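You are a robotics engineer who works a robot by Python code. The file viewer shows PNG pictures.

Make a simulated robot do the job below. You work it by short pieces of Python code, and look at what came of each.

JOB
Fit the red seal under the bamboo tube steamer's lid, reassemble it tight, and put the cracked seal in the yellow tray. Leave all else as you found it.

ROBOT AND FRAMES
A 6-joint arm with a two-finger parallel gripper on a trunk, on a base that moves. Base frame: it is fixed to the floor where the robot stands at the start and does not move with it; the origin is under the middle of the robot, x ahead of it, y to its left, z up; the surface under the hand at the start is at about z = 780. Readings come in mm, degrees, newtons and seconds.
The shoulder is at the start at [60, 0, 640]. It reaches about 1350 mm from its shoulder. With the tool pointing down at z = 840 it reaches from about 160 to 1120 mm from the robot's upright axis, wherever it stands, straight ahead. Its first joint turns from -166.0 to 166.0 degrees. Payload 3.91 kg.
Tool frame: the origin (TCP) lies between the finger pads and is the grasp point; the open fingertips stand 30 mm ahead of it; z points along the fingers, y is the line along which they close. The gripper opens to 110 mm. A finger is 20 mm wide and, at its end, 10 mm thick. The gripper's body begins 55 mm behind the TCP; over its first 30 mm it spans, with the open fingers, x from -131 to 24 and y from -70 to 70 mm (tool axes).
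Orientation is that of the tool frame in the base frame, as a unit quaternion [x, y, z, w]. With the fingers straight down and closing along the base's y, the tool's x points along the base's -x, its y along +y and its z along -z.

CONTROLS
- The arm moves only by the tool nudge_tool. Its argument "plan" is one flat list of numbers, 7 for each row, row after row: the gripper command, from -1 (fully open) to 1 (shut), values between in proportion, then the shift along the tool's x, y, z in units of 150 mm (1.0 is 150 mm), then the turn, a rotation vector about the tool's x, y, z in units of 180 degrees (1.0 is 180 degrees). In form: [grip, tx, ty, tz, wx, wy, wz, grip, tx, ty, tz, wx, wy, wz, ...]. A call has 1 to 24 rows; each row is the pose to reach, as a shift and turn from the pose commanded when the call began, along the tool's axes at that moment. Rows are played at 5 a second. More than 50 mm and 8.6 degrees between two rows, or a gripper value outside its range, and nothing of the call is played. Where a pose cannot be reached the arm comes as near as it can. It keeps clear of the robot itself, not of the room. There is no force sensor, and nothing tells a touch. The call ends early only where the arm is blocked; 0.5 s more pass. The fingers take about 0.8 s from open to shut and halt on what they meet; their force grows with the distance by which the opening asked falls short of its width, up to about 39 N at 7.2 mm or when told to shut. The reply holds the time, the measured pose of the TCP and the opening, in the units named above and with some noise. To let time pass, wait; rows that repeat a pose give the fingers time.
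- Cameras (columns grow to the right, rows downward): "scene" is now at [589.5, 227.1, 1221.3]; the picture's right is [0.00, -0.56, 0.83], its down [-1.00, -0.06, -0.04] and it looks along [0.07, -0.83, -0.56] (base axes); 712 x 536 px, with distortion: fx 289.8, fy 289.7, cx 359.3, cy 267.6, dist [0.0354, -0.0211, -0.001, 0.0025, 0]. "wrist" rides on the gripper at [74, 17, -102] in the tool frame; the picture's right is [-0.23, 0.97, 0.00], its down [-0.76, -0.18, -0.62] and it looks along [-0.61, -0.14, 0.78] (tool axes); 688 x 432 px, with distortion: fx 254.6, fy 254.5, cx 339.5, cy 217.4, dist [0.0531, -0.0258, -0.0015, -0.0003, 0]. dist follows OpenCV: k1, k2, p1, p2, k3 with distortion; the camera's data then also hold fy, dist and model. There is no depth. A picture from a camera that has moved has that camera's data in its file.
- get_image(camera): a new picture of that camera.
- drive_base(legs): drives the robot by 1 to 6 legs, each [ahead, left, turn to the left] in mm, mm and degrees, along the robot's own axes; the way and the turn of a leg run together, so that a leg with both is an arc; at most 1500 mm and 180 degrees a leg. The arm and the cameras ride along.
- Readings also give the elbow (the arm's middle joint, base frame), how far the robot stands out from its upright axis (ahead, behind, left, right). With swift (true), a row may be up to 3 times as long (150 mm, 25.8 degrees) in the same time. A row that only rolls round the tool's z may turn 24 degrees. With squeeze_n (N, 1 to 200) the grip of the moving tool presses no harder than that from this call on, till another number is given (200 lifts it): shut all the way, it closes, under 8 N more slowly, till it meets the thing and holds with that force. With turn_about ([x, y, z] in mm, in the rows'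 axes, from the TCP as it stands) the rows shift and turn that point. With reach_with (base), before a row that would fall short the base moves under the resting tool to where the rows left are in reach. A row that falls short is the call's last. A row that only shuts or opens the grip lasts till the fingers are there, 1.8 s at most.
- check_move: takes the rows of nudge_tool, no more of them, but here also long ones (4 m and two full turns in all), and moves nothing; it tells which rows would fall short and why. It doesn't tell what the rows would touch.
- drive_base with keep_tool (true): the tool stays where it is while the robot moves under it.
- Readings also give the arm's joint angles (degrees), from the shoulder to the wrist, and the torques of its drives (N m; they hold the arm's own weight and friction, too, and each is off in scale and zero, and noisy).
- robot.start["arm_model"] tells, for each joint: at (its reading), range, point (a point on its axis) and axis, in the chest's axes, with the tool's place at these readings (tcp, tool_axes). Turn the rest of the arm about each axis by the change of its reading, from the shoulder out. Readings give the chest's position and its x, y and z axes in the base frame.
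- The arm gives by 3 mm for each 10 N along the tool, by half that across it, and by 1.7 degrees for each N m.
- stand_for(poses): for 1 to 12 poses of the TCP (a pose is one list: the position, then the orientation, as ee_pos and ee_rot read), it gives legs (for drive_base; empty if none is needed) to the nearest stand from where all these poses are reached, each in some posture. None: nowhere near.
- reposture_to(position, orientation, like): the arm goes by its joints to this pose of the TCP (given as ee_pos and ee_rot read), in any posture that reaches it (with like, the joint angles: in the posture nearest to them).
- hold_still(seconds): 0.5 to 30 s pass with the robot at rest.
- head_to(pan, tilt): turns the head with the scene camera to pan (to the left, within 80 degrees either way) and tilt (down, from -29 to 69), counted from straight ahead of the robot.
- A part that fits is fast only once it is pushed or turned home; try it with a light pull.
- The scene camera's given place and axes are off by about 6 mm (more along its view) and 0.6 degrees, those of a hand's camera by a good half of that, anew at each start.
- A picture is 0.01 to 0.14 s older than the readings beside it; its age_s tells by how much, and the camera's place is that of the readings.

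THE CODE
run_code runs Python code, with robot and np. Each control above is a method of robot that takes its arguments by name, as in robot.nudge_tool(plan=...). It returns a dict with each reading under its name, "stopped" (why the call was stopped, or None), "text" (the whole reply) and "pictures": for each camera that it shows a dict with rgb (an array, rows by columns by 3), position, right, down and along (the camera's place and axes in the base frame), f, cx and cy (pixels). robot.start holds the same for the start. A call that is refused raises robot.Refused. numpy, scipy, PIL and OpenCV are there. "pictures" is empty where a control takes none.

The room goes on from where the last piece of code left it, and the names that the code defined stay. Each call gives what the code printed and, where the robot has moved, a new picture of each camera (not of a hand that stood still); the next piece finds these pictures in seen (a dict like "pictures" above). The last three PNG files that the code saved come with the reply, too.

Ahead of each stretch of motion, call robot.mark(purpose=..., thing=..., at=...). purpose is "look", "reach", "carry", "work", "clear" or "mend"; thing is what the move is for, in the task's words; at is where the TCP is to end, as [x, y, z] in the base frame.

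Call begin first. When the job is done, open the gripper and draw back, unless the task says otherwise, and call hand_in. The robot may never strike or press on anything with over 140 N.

Request:
begin()

```text
The code runs in /workdir/runs/start0.
t: 0.0
ee_pos: [472.8, 304.1, 1145.1]
ee_rot: [0.0, 1.0, 0.0, 0.0]
width: 109.9
joint angles: [-36.5, -7.0, 0.0, 89.6, 0.0, 97.4, 36.5]
joint torques: [-0.9, -18.22, -0.03, -18.79, -0.37, -0.28, 0.07]
elbow: [38.5, -15.9, 1233.7]
robot x, y, heading: [-0.2, 1.0, 0.2]
stands out: [605.0, 305.0, 375.0, 305.0]
chest position: [60.6, 0.4, 639.3]
chest axes: [[1.0, 0.0, -0.0021], [0.0, 1.0, -0.0009], [0.0021, 0.0009, 1.0]]
head pan, tilt: [-55.9, -4.2]
at 0 s; pictures: scene, wrist
```

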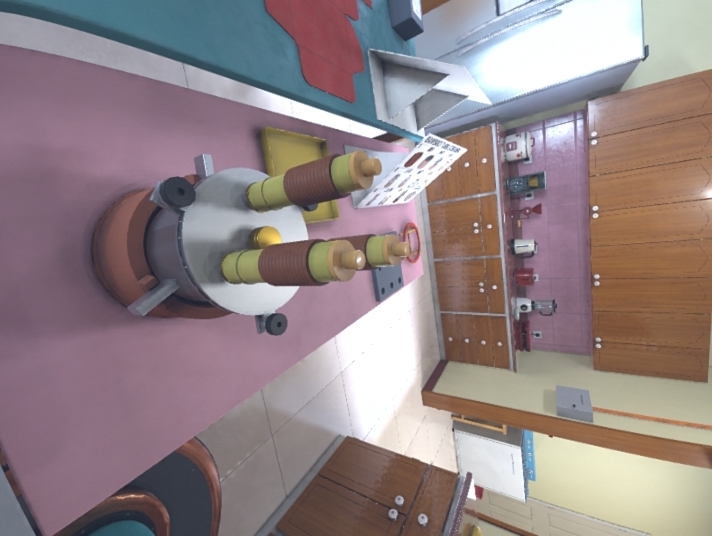

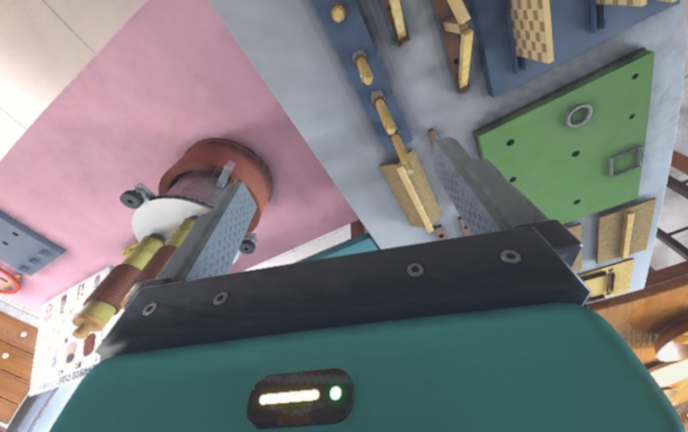

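```python
import numpy as np, cv2
from PIL import Image
s=robot.start
for k,v in s.items():
    if k!='pictures': print(k, v)
for c,p in s['pictures'].items():
    print(c,{k:(v if k!='rgb' else v.shape) for k,v in p.items()})
im=s['pictures']['scene']['rgb']
im2=np.rot90(im,1)
Image.fromarray(im2).resize((im2.shape[1]*2,im2.shape[0]*2),Image.LANCZOS).save('a.png')
Image.fromarray(np.rot90(im[110:350,80:480],1)).resize((240*4,400*4),Image.LANCZOS).save('b.png')
```

```text
stopped None
text t: 0.0
ee_pos: [472.8, 304.1, 1145.1]
ee_rot: [0.0, 1.0, 0.0, 0.0]
width: 109.9
joint angles: [-36.5, -7.0, 0.0, 89.6, 0.0, 97.4, 36.5]
joint torques: [-0.9, -18.22, -0.03, -18.79, -0.37, -0.28, 0.07]
elbow: [38.5, -15.9, 1233.7]
robot x, y, heading: [-0.2, 1.0, 0.2]
stands out: [605.0, 305.0, 375.0, 305.0]
chest position: [60.6, 0.4, 639.3]
chest axes: [[1.0, 0.0, -0.0021], [0.0, 1.0, -0.0009], [0.0021, 0.0009, 1.0]]
head pan, tilt: [-55.9, -4.2]
t 0.0
ee_pos [472.8, 304.1, 1145.1]
ee_rot [0.0, 1.0, 0.0, 0.0]
width 109.9
joint angles [-36.5, -7.0, 0.0, 89.6, 0.0, 97.4, 36.5]
joint torques [-0.9, -18.22, -0.03, -18.79, -0.37, -0.28, 0.07]
elbow [38.5, -15.9, 1233.7]
robot x, y, heading [-0.2, 1.0, 0.2]
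stands out [605.0, 305.0, 375.0, 305.0]
chest position [60.6, 0.4, 639.3]
chest axes [[1.0, 0.0, -0.0021], [0.0, 1.0, -0.0009], [0.0021, 0.0009, 1.0]]
head pan, tilt [-55.9, -4.2]
arm_model {'at': [-36.53, -7.02, 0.0, 89.58, -0.03, 97.36, 36.53], 'range': [[-164.0, 164.0], [-84.0, 118.0], [0.0, 0.0], [2.0, 147.0], [-164.0, 164.0], [-115.0, 115.0], [-172.0, 172.0]], 'point': [[-1.0, -0.4, -149.4], [-1.3, -0.5, 0.6], [-19.2, -13.6, 177.1], [-23.9, -16.8, 594.6], [110.7, 82.9, 663.5], [407.1, 302.5, 712.4], [407.3, 302.6, 642.4]], 'axis': [[0.0021, 0.0009, -1.0], [-0.5952, 0.8036, -0.0006], [0.0, 0.0, 0.0], [-0.5952, 0.8036, -0.0006], [0.7965, 0.5901, 0.1316], [-0.5952, 0.8036, -0.0012], [0.0036, 0.0012, -1.0]], 'slides': [False, False, False, False, False, False, False], 'tcp': [407.8, 302.7, 507.4], 'tool_axes': [[-1.0, 0.0002, -0.0036], [0.0002, 1.0, 0.0012], [0.0036, 0.0012, -1.0]]}
scene {'position': array([ 589.5,  227.1, 1221.3]), 'right': array([ 4.000e-04, -5.605e-01,  8.281e-01]), 'down': array([-0.9974, -0.0598, -0.0399]), 'along': array([ 0.0719, -0.826 , -0.5591]), 'f': 289.8, 'cx': 359.3, 'cy': 267.6, 'fy': 289.7, 'dist': array([ 0.0354, -0.0211, -0.001 ,  0.0025,  0.    ]), 'model': 'radial', 'age_s': 0.032, 'rgb': (536, 712, 3)}
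wrist {'position': array([ 398.3,  322.9, 1246. ]), 'right': array([ 2.276e-01,  9.738e-01, -3.000e-04]), 'down': array([ 0.7625, -0.1779,  0.6221]), 'along': array([ 0.6057, -0.1418, -0.783 ]), 'f': 254.6, 'cx': 339.5, 'cy': 217.4, 'fy': 254.5, 'dist': array([ 0.0531, -0.0258, -0.0015, -0.0003,  0.    ]), 'model': 'radial', 'age_s': 0.02, 'rgb': (432, 688, 3)}
at 0 s; pictures: a.png, b.png
```

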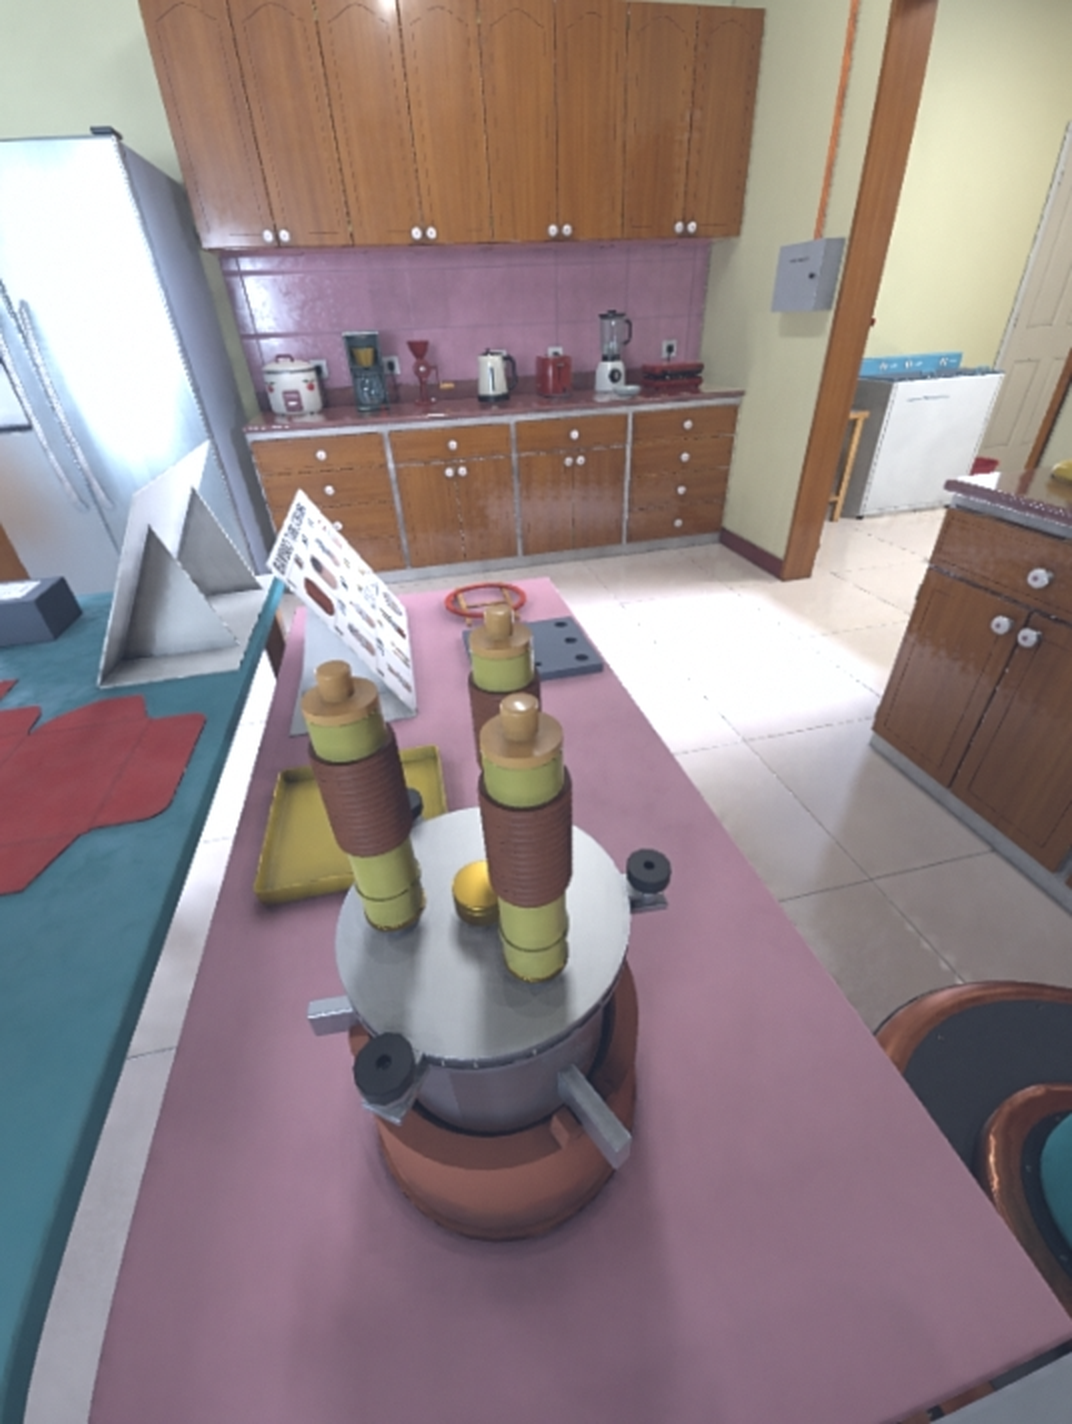

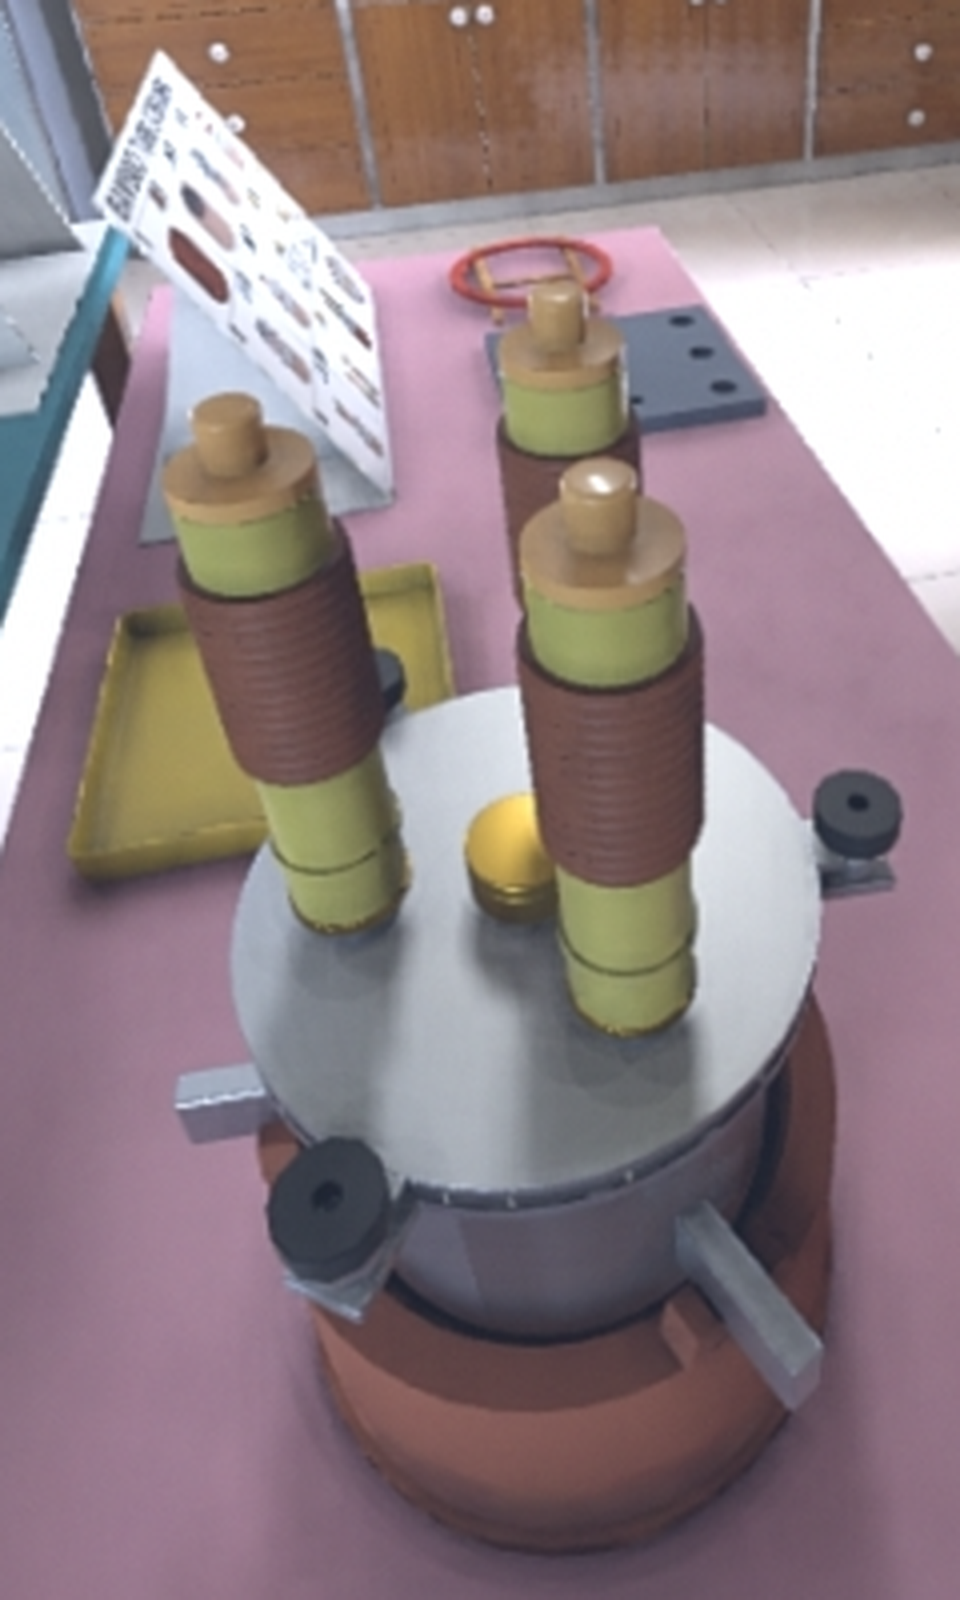

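```python
from scipy.spatial.transform import Rotation as Rot
def K(p): return np.array([[p['f'],0,p['cx']],[0,p.get('fy',p['f']),p['cy']],[0,0,1.]])
def Rc(p):
    R=np.array([p['right'],p['down'],p['along']],float)
    u,_,vt=np.linalg.svd(R); return u@vt
def ray(p,uv):
    n=cv2.undistortPointsIter(np.array(uv,float).reshape(-1,1,2),K(p),np.array(p['dist'],float),None,None,(cv2.TERM_CRITERIA_COUNT|cv2.TERM_CRITERIA_EPS,50,1e-9)).reshape(-1,2)
    d=np.c_[n,np.ones(len(n))]@Rc(p); d/=np.linalg.norm(d,axis=1)[:,None]
    return d if np.ndim(uv)>1 else d[0]
def proj(p,X):
    X=np.array(X,float); one=X.ndim==1
    Y=(X.reshape(-1,3)-p['position'])@Rc(p).T
    k1,k2,p1,p2,k3=p['dist']
    x=Y[:,0]/Y[:,2];y=Y[:,1]/Y[:,2];r2=x*x+y*y
    f=1+k1*r2+k2*r2**2+k3*r2**3
    xd=x*f+2*p1*x*y+p2*(r2+2*x*x); yd=y*f+p1*(r2+2*y*y)+2*p2*x*y
    uv=np.c_[p['f']*xd+p['cx'],p.get('fy',p['f'])*yd+p['cy']]
    uv[(Y[:,2]<=0)|(r2>3.6)]=np.nan
    return uv[0] if one else uv
def onz(p,uv,z):
    d=ray(p,uv); o=np.array(p['position'])
    t=(z-o[2])/d[...,2]
    return o+d*(t[...,None] if np.ndim(t) else t)
def tri(obs):
    A=np.zeros((3,3));b=np.zeros(3)
    for p,uv in obs:
        d=ray(p,uv);M=np.eye(3)-np.outer(d,d);A+=M;b+=M@p['position']
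    X=np.linalg.solve(A,b)
    return X,[np.round(proj(p,X)-uv,1) for p,uv in obs]
def crop(p,x0,y0,x1,y1,k=4,name='a.png',grid=True,pts=None,gamma=1.0,step=None):
    im=p['rgb'][y0:y1,x0:x1]
    if gamma!=1: im=(255*(im/255.)**gamma).astype(np.uint8)
    im=cv2.resize(im,None,fx=k,fy=k,interpolation=cv2.INTER_CUBIC).copy()
    if grid:
        st=step or (10 if k>=6 else 20)
        for x in range((x0//st+1)*st,x1,st):
            X=int((x-x0+.5)*k); cv2.line(im,(X,0),(X,8),(255,255,0),1); cv2.putText(im,str(x),(X-12,20),0,.4,(255,255,0),1)
            for y in range((y0//st+1)*st,y1,st):
                cv2.circle(im,(X,int((y-y0+.5)*k)),1,(0,255,255),-1)
        for y in range((y0//st+1)*st,y1,st):
            Y=int((y-y0+.5)*k); cv2.line(im,(0,Y),(8,Y),(255,255,0),1); cv2.putText(im,str(y),(10,Y+4),0,.4,(255,255,0),1)
    if pts is not None:
        for u in proj(p,np.array(pts).reshape(-1,3)):
            if np.isfinite(u).all(): cv2.circle(im,(int(round((u[0]-x0+.5)*k)),int(round((u[1]-y0+.5)*k))),1,(0,255,0),-1)
    Image.fromarray(im).save(name)
def circ(c,r,n=48):
    a=np.linspace(0,2*np.pi,n,endpoint=False); return np.c_[c[0]+r*np.cos(a),c[1]+r*np.sin(a),np.full(n,c[2])]
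S0=s['pictures']['scene'];W0=s['pictures']['wrist']
crop(W0,0,120,290,410,4,'a.png')
crop(S0,130,130,430,350,4,'b.png')
crop(S0,330,120,480,320,6,'c.png')
```

```text
at 0 s; pictures: a.png, b.png, c.png
```

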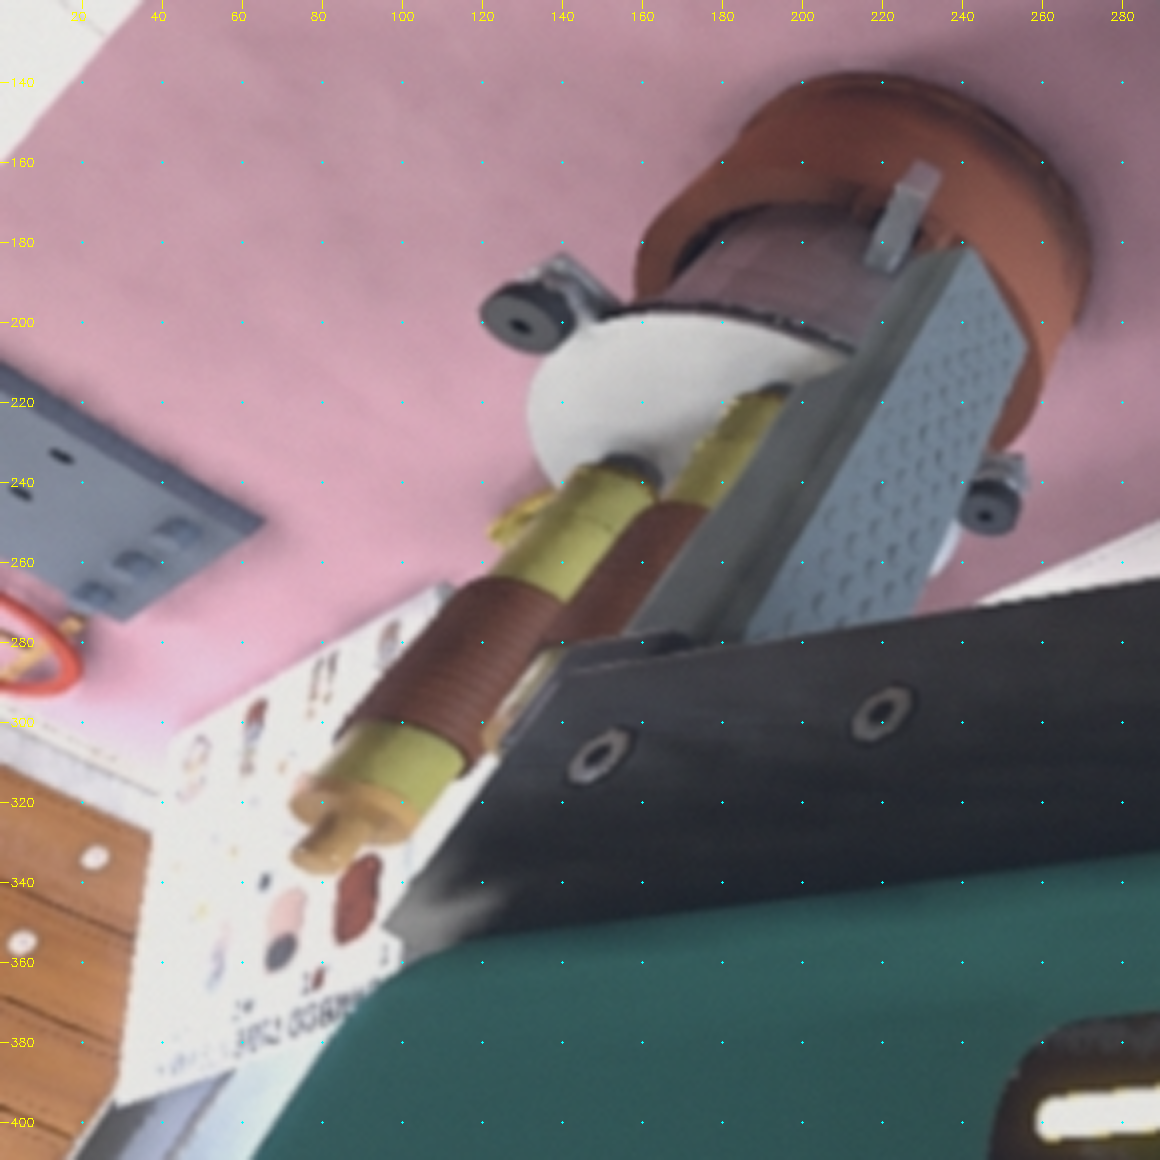

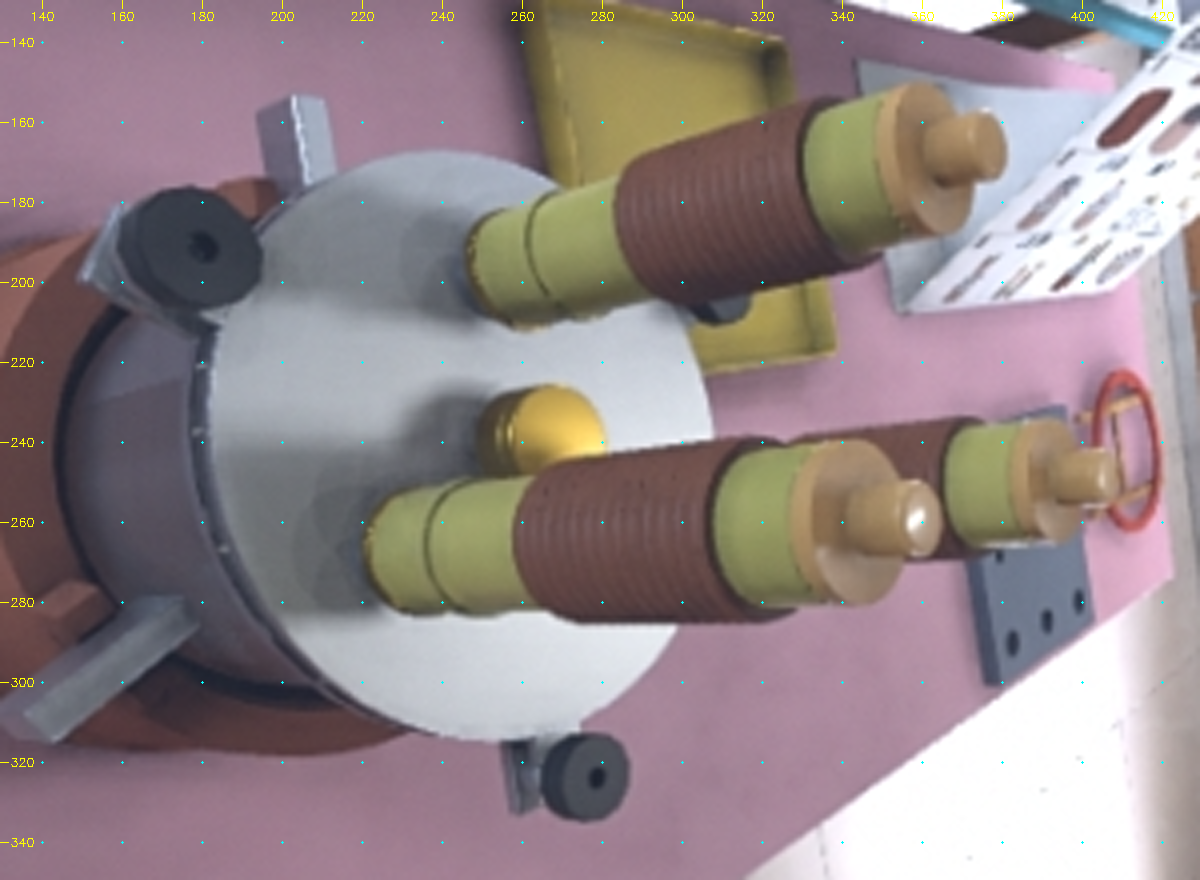

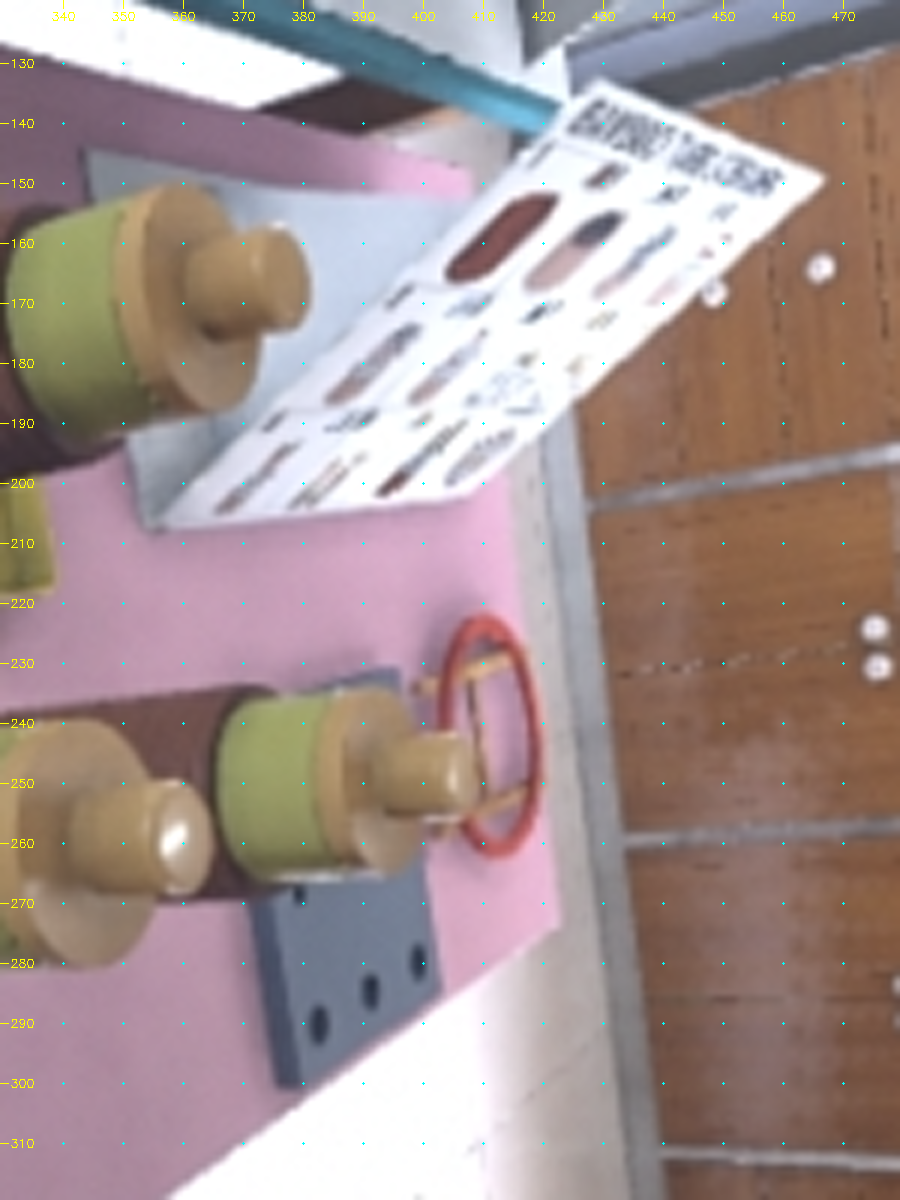

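```python
np.set_printoptions(suppress=True,precision=1,linewidth=160)
for n,a,b in [('nutA',(278.7,323.7),(129.5,201)),('nutB',(180,191),(245.5,248.5)),('tubefar top',(405.5,248.5),(79.5,334)),('card TR',(467,149),(28.5,396)),('card BR',(408,202),(42,302)),('card BL',(356,208),(110,266)),('hole1',(382.5,290.3),(14.5,233.5)),('rack corner',(380,301),(0,210))]:
    print(n,tri([(S0,np.array(a)),(W0,np.array(b))]))
for z in (740,760,780):
  print(z)
  for n,uv in [('ring',(411,242)),('rack c1',(376,301)),('rack c2',(403,285)),('rack c3',(396,231)),('tray1',(262,128)),('tray2',(325,139)),('tray3',(338,218)),('table far r',(423,274)),('table far l',(408,148)),('table near r',(50,535)),('stove',(92,248)),('table l',(0,45))]:
    print('  ',n,onz(S0,uv,z))
```

```text
nutA (array([543.8, -27.6, 927.7]), [array([2.2, 0.6]), array([ 2.4, -0.5])])
nutB (array([681.7,  89.8, 921.7]), [array([5.6, 3.5]), array([3.2, 0. ])])
tubefar top (array([ 634.2,  -67.4, 1082.4]), [array([-1.3, -0.1]), array([-1.3,  1. ])])
card TR (array([1103. , -861. ,  963.7]), [array([ 0.2, -0. ]), array([ 0.2, -0.2])])
card BR (array([ 974.8, -948.2,  686. ]), [array([-0.3, -0. ]), array([-0.4,  0.3])])
card BL (array([ 844.3, -515.5,  704.9]), [array([-0.2, -0.1]), array([-0.3,  0.1])])
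hole1 (array([ 585.6, -375.1,  874. ]), [array([-2.2, -0.2]), array([-3.3,  1.6])])
rack corner (array([ 555.9, -459.7,  814.2]), [array([-3.2, -0.2]), array([-4.8,  2.4])])
740
   ring [ 778.  -857.9  740. ]
   rack c1 [ 549.4 -579.8  740. ]
   rack c2 [ 602.9 -779.8  740. ]
   rack c3 [ 801.2 -725.1  740. ]
   tray1 [ 912.5 -132.8  740. ]
   tray2 [ 974.5 -325.1  740. ]
   tray3 [ 779.8 -380.9  740. ]
   table far r [ 653.  -980.9  740. ]
   table far l [1160.3 -836.   740. ]
   table near r [309.9 142.7 740. ]
   stove [639.8 113.9 740. ]
   table l [849.7 210.4 740. ]
760
   ring [ 770.1 -812.9  760. ]
   rack c1 [ 551.  -546.3  760. ]
   rack c2 [ 602.3 -738.   760. ]
   rack c3 [ 792.4 -685.6  760. ]
   tray1 [ 899.1 -117.8  760. ]
   tray2 [ 958.5 -302.1  760. ]
   tray3 [ 771.9 -355.7  760. ]
   table far r [ 650.4 -930.7  760. ]
   table far l [1136.6 -791.9  760. ]
   table near r [321.6 146.2 760. ]
   stove [637.7 118.6 760. ]
   table l [838.9 211.1 760. ]
780
   ring [ 762.3 -767.8  780. ]
   rack c1 [ 552.7 -512.7  780. ]
   rack c2 [ 601.7 -696.1  780. ]
   rack c3 [ 783.6 -646.   780. ]
   tray1 [ 885.6 -102.9  780. ]
   tray2 [ 942.5 -279.2  780. ]
   tray3 [ 764.  -330.4  780. ]
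   table far r [ 647.8 -880.5  780. ]
   table far l [1112.9 -747.7  780. ]
   table near r [333.2 149.7 780. ]
   stove [635.7 123.3 780. ]
   table l [828.1 211.8 780. ]
at 0 s; pictures: none, as the robot has not moved
```

```python
def warp(p,O,U,V,w,h):
    jj,ii=np.meshgrid(np.arange(w),np.arange(h))
    X=np.array(O)+jj[...,None]*np.array(U)+ii[...,None]*np.array(V)
    uv=proj(p,X.reshape(-1,3)).reshape(h,w,2).astype(np.float32); uv=np.nan_to_num(uv,nan=-10)
    return cv2.remap(p['rgb'],uv[...,0],uv[...,1],cv2.INTER_CUBIC)
def top(p,z,x0,x1,y0,y1,mm=1.0,name='a.png',st=100,gamma=1.0,pts=None):
    w=int((y1-y0)/mm);h=int((x1-x0)/mm)
    im=warp(p,[x1,y1,z],[0,-mm,0],[-mm,0,0],w,h)
    if gamma!=1: im=(255*(im/255.)**gamma).astype(np.uint8)
    im=im.copy()
    if st:
        for x in np.arange(np.ceil(x0/st)*st,x1,st):
            Y=int((x1-x)/mm); cv2.putText(im,'%d'%x,(2,Y+4),0,.4,(255,255,0),1)
            for y in np.arange(np.ceil(y0/st)*st,y1,st): cv2.circle(im,(int((y1-y)/mm),Y),1,(0,255,255),-1)
        for y in np.arange(np.ceil(y0/st)*st,y1,st): cv2.putText(im,'%d'%y,(int((y1-y)/mm)-12,12),0,.4,(255,255,0),1)
    if pts is not None:
        for q in np.array(pts).reshape(-1,3): cv2.circle(im,(int(round((y1-q[1])/mm)),int(round((x1-q[0])/mm))),1,(0,255,0),-1)
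    if name: Image.fromarray(im).save(name)
    return im
_=top(S0,0,-900,1500,-2200,500,2.5,'a.png',200)
_=top(S0,760,200,1300,-1100,400,1.3,'b.png')
src=np.float32([[428.5,132.5],[467,149],[408,202],[356,208]])
H=cv2.getPerspectiveTransform(src,np.float32([[0,0],[1000,0],[1000,700],[0,700]]))
Image.fromarray(cv2.warpPerspective(S0['rgb'],H,(1000,700),flags=cv2.INTER_CUBIC)).save('c.png')
```

```text
at 0 s; pictures: a.png, b.png, c.png
```

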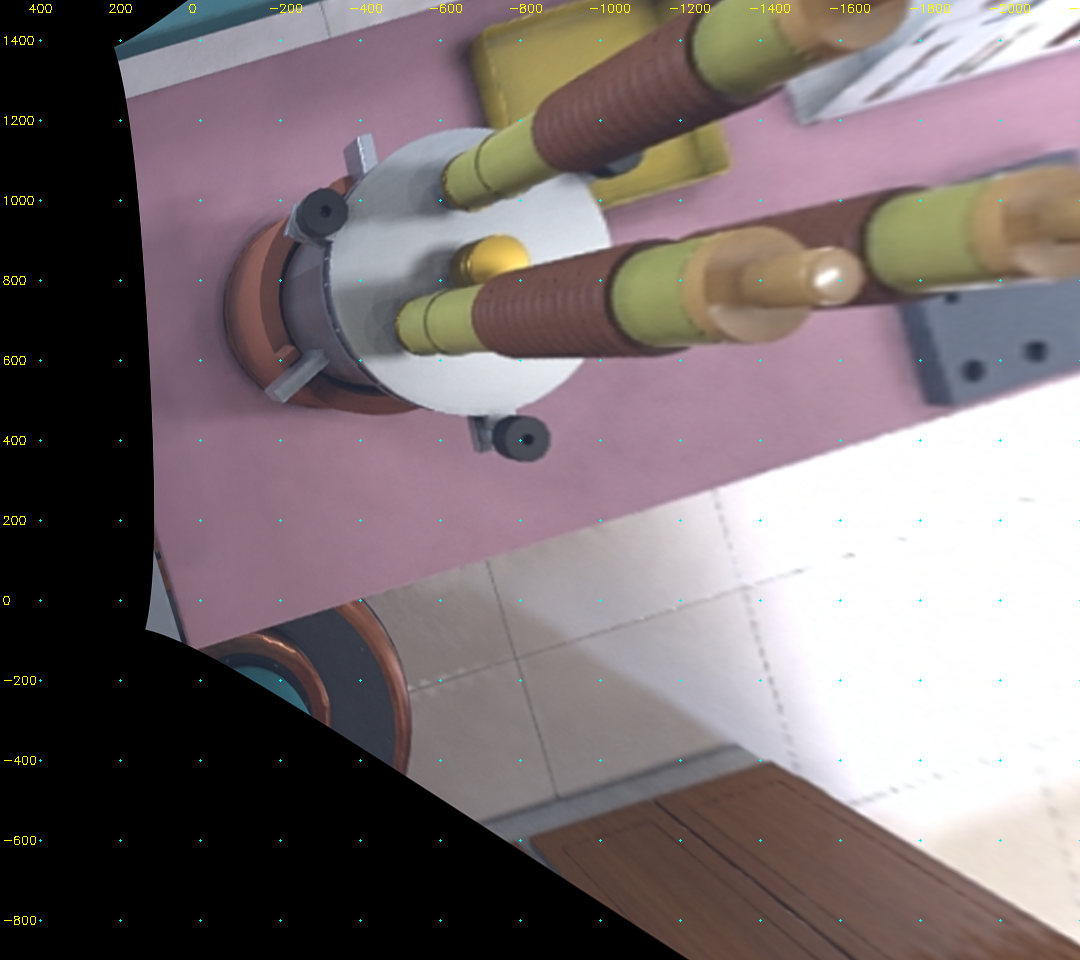

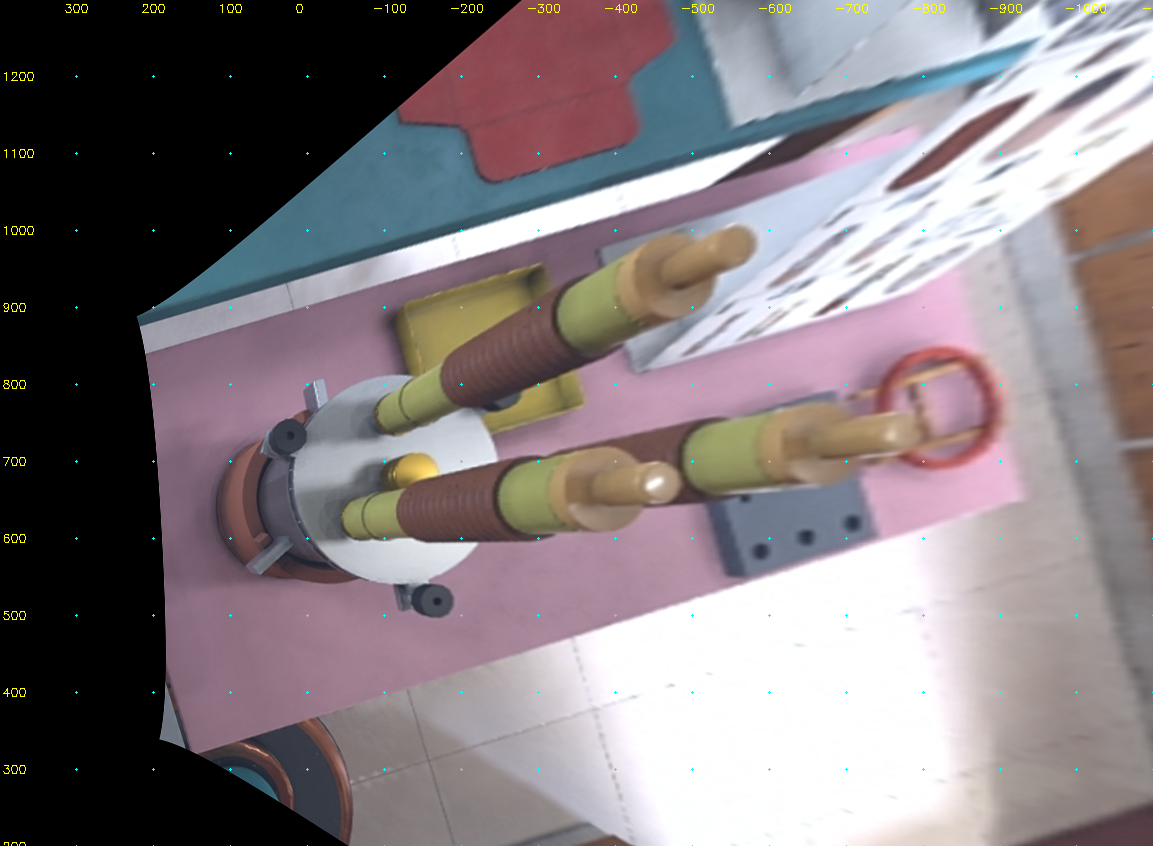

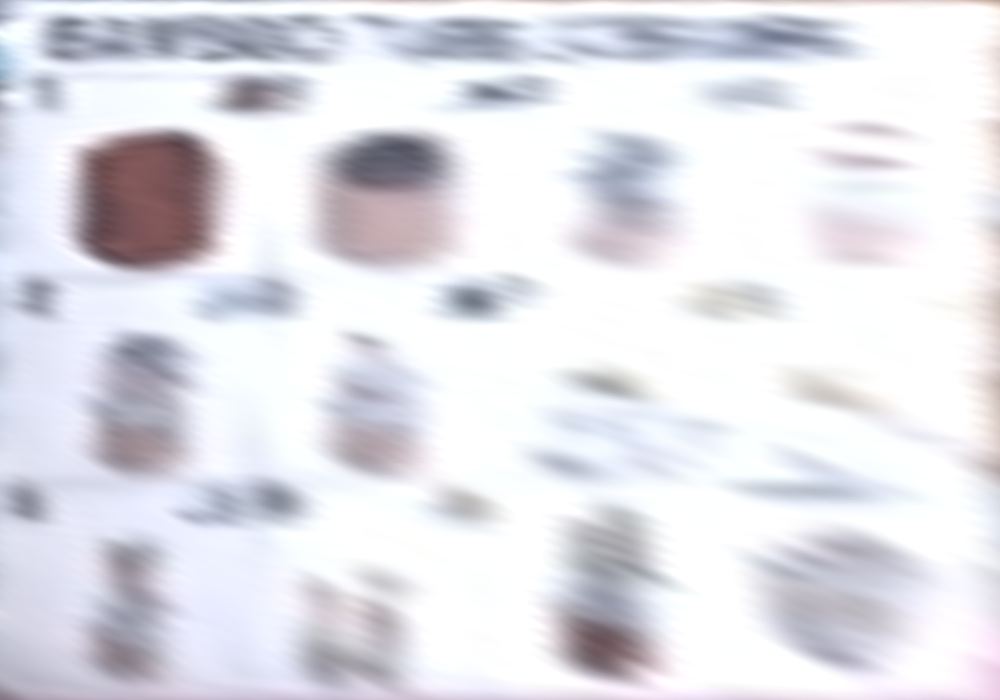

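```python
def show(r):
    print({k:r[k] for k in ('t','ee_pos','ee_rot','width','joint angles','robot x, y, heading','stopped') if k in r})
TU=np.array([np.cos(np.radians(16)),np.sin(np.radians(16))]);TV=np.array([-TU[1],TU[0]])
def twist(cur,goal):
    th=np.radians(goal[2]-cur[2]); h=np.radians(cur[2])+th/2
    d=np.array(goal[:2])-cur[:2]; k=1 if abs(th)<1e-6 else (th/2)/np.sin(th/2)
    return [float(k*(np.cos(h)*d[0]+np.sin(h)*d[1])),float(k*(-np.sin(h)*d[0]+np.cos(h)*d[1])),float(np.degrees(th))]
goal=np.r_[-50*TU-420*TV,-50]
tw=np.array(twist(np.array(s['robot x, y, heading']),goal)); print(goal,tw)
robot.mark(purpose='look',thing='bamboo tube steamer and its card',at=[473,304,1145])
r=robot.head_to(pan=22,tilt=-8); show(r); print(r['pictures'].keys())
p=r['pictures']['scene']; print(p['position'],p['along'])
r=robot.drive_base(legs=[list(tw*0.22)],keep_tool=True); show(r); print(r['text'])
S1=r['pictures']['scene']; print(S1['position'])
```

```text
[  67.7 -417.5  -50. ] [ 245.6 -362.5  -50.2]
{'t': 1.9, 'ee_pos': [473.0, 304.1, 1144.8], 'ee_rot': [0.0, 1.0, -0.001, -0.001], 'width': 109.9, 'joint angles': [-36.5, -7.0, 0.0, 89.6, 0.0, 97.4, 36.5], 'robot x, y, heading': [-0.2, 1.0, 0.2], 'stopped': None}
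dict_keys([])
Traceback (most recent call last):
  File "code5", line 13, in <module>
    p=r['pictures']['scene']; print(p['position'],p['along'])
      ~~~~~~~~~~~~~^^^^^^^^^
KeyError: 'scene'
at 2 s; pictures: scene, wrist
```

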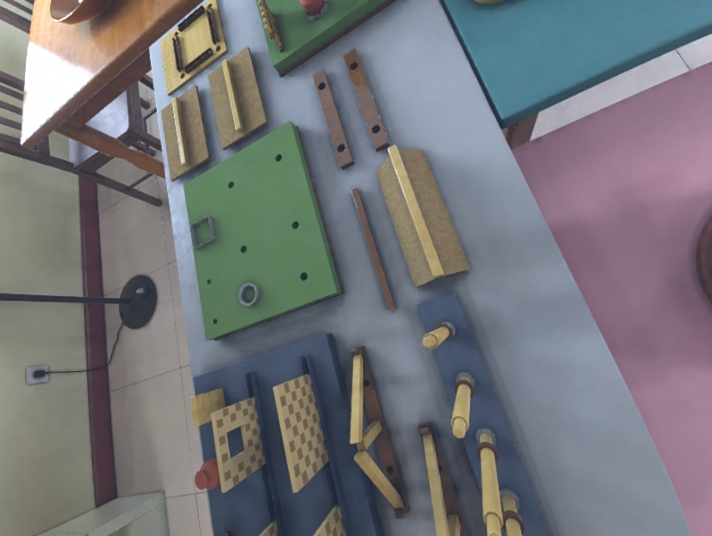

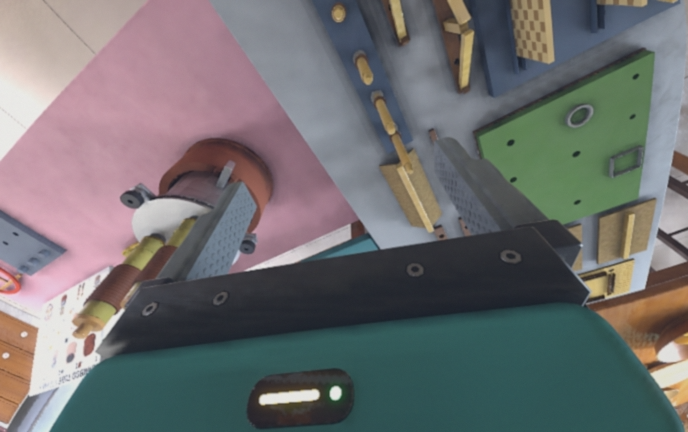

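```python
p=seen['scene']; print(p['position'],p['along']*100,p['right']*100,p['down']*100); Sg=p
print(r['text'])
q=robot.get_image(camera='scene'); print(q.keys(), q['pictures'].keys())
```

```text
[ 595.8  338.9 1188.6] [ 13.7  36.9 -91.9] [ -0.1 -92.8 -37.3] [-99.1   5.2 -12.6]
t: 1.9
ee_pos: [473.0, 304.1, 1144.8]
ee_rot: [0.0, 1.0, -0.001, -0.001]
width: 109.9
joint angles: [-36.5, -7.0, 0.0, 89.6, 0.0, 97.4, 36.5]
joint torques: [-1.1, -18.49, -0.23, -18.79, -0.31, -0.31, 0.08]
elbow: [38.5, -15.9, 1233.7]
robot x, y, heading: [-0.2, 1.0, 0.2]
stands out: [611.0, 305.0, 375.0, 305.0]
chest position: [60.6, 0.5, 639.3]
chest axes: [[1.0, 0.0, -0.0021], [0.0, 1.0, -0.0009], [0.0021, 0.0009, 1.0]]
head pan, tilt: [22.0, -7.9]
dict_keys(['stopped', 'text', 'taken', 'pictures']) dict_keys(['scene'])
at 2 s; pictures: none, as the robot has not moved
```

```python
goal=np.r_[-10*TU-450*TV,16]
tw=twist(np.array(r['robot x, y, heading']),goal); print(goal,tw)
robot.mark(purpose='look',thing='bamboo tube steamer',at=[485,-12,1145])
r=robot.drive_base(legs=[tw]); show(r); print(r['text'], r['pictures'].keys())
VIEWS={}
def snap(name,r):
    d={'pos':np.array(r['ee_pos']),'rot':np.array(r['ee_rot']),'width':r['width'],'head':r['head pan, tilt'],'base':r['robot x, y, heading']}
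    for c in ('scene','wrist'):
        d[c]=robot.get_image(camera=c)['pictures'][c]
    VIEWS[name]=d; return d['scene'],d['wrist']
VIEWS['0']={'pos':np.array(s['ee_pos']),'rot':np.array(s['ee_rot']),'width':s['width'],'head':s['head pan, tilt'],'scene':S0,'wrist':W0}
S1,W1=snap('1',r); print(S1['position'],W1['position'])
```

```text
[ 114.4 -435.3   16. ] [52.167190783731215, -449.54495061288037, 15.8]
{'t': 4.8, 'ee_pos': [482.8, -15.7, 1142.5], 'ee_rot': [-0.14, 0.99, -0.001, -0.001], 'width': 109.9, 'joint angles': [-36.5, -7.0, 0.0, 89.6, 0.0, 97.4, 36.5], 'robot x, y, heading': [114.7, -440.9, 16.2], 'stopped': None}
t: 4.8
ee_pos: [482.8, -15.7, 1142.5]
ee_rot: [-0.14, 0.99, -0.001, -0.001]
width: 109.9
joint angles: [-36.5, -7.0, 0.0, 89.6, 0.0, 97.4, 36.5]
joint torques: [-1.04, -18.61, -0.1, -19.27, -0.41, -0.24, 0.04]
elbow: [154.2, -442.4, 1233.1]
robot x, y, heading: [114.7, -440.9, 16.2]
stands out: [611.0, 305.0, 375.0, 305.0]
chest position: [172.8, -421.4, 639.8]
chest axes: [[0.9607, 0.2776, -0.0021], [-0.2776, 0.9607, -0.0011], [0.0017, 0.0016, 1.0]]
head pan, tilt: [22.0, -7.9] dict_keys([])
[ 591.7   51.4 1188.4] [ 408.1  -20.8 1245.5]
at 5 s; pictures: scene, wrist
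```

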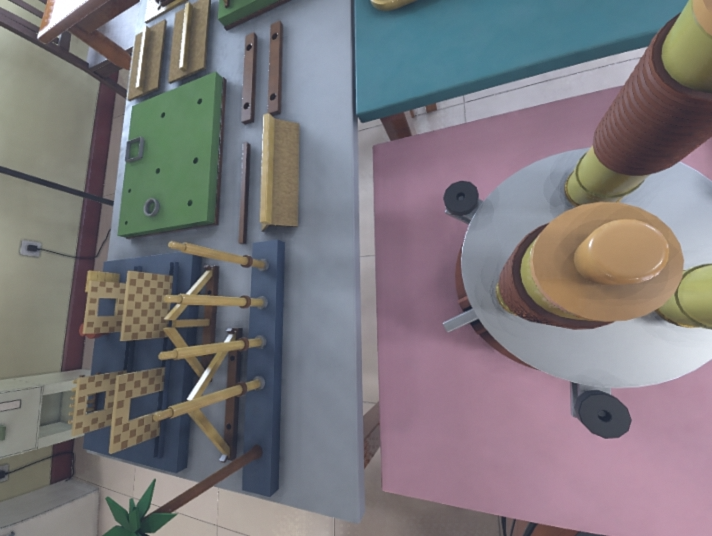

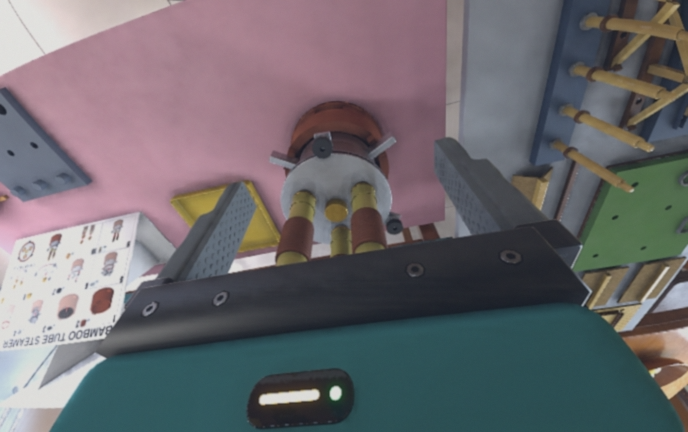

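```python
crop(S1,430,100,712,450,4,'a.png')
crop(W1,250,90,420,275,6,'b.png')
src=np.float32([[108,338],[-8,352],[17,240],[140,212]])
H=cv2.getPerspectiveTransform(src,np.float32([[0,0],[1100,0],[1100,800],[0,800]]))
Image.fromarray(cv2.warpPerspective(W1['rgb'],H,(1100,800),flags=cv2.INTER_CUBIC)).save('c.png')
```

```text
at 5 s; pictures: a.png, b.png, c.png
```

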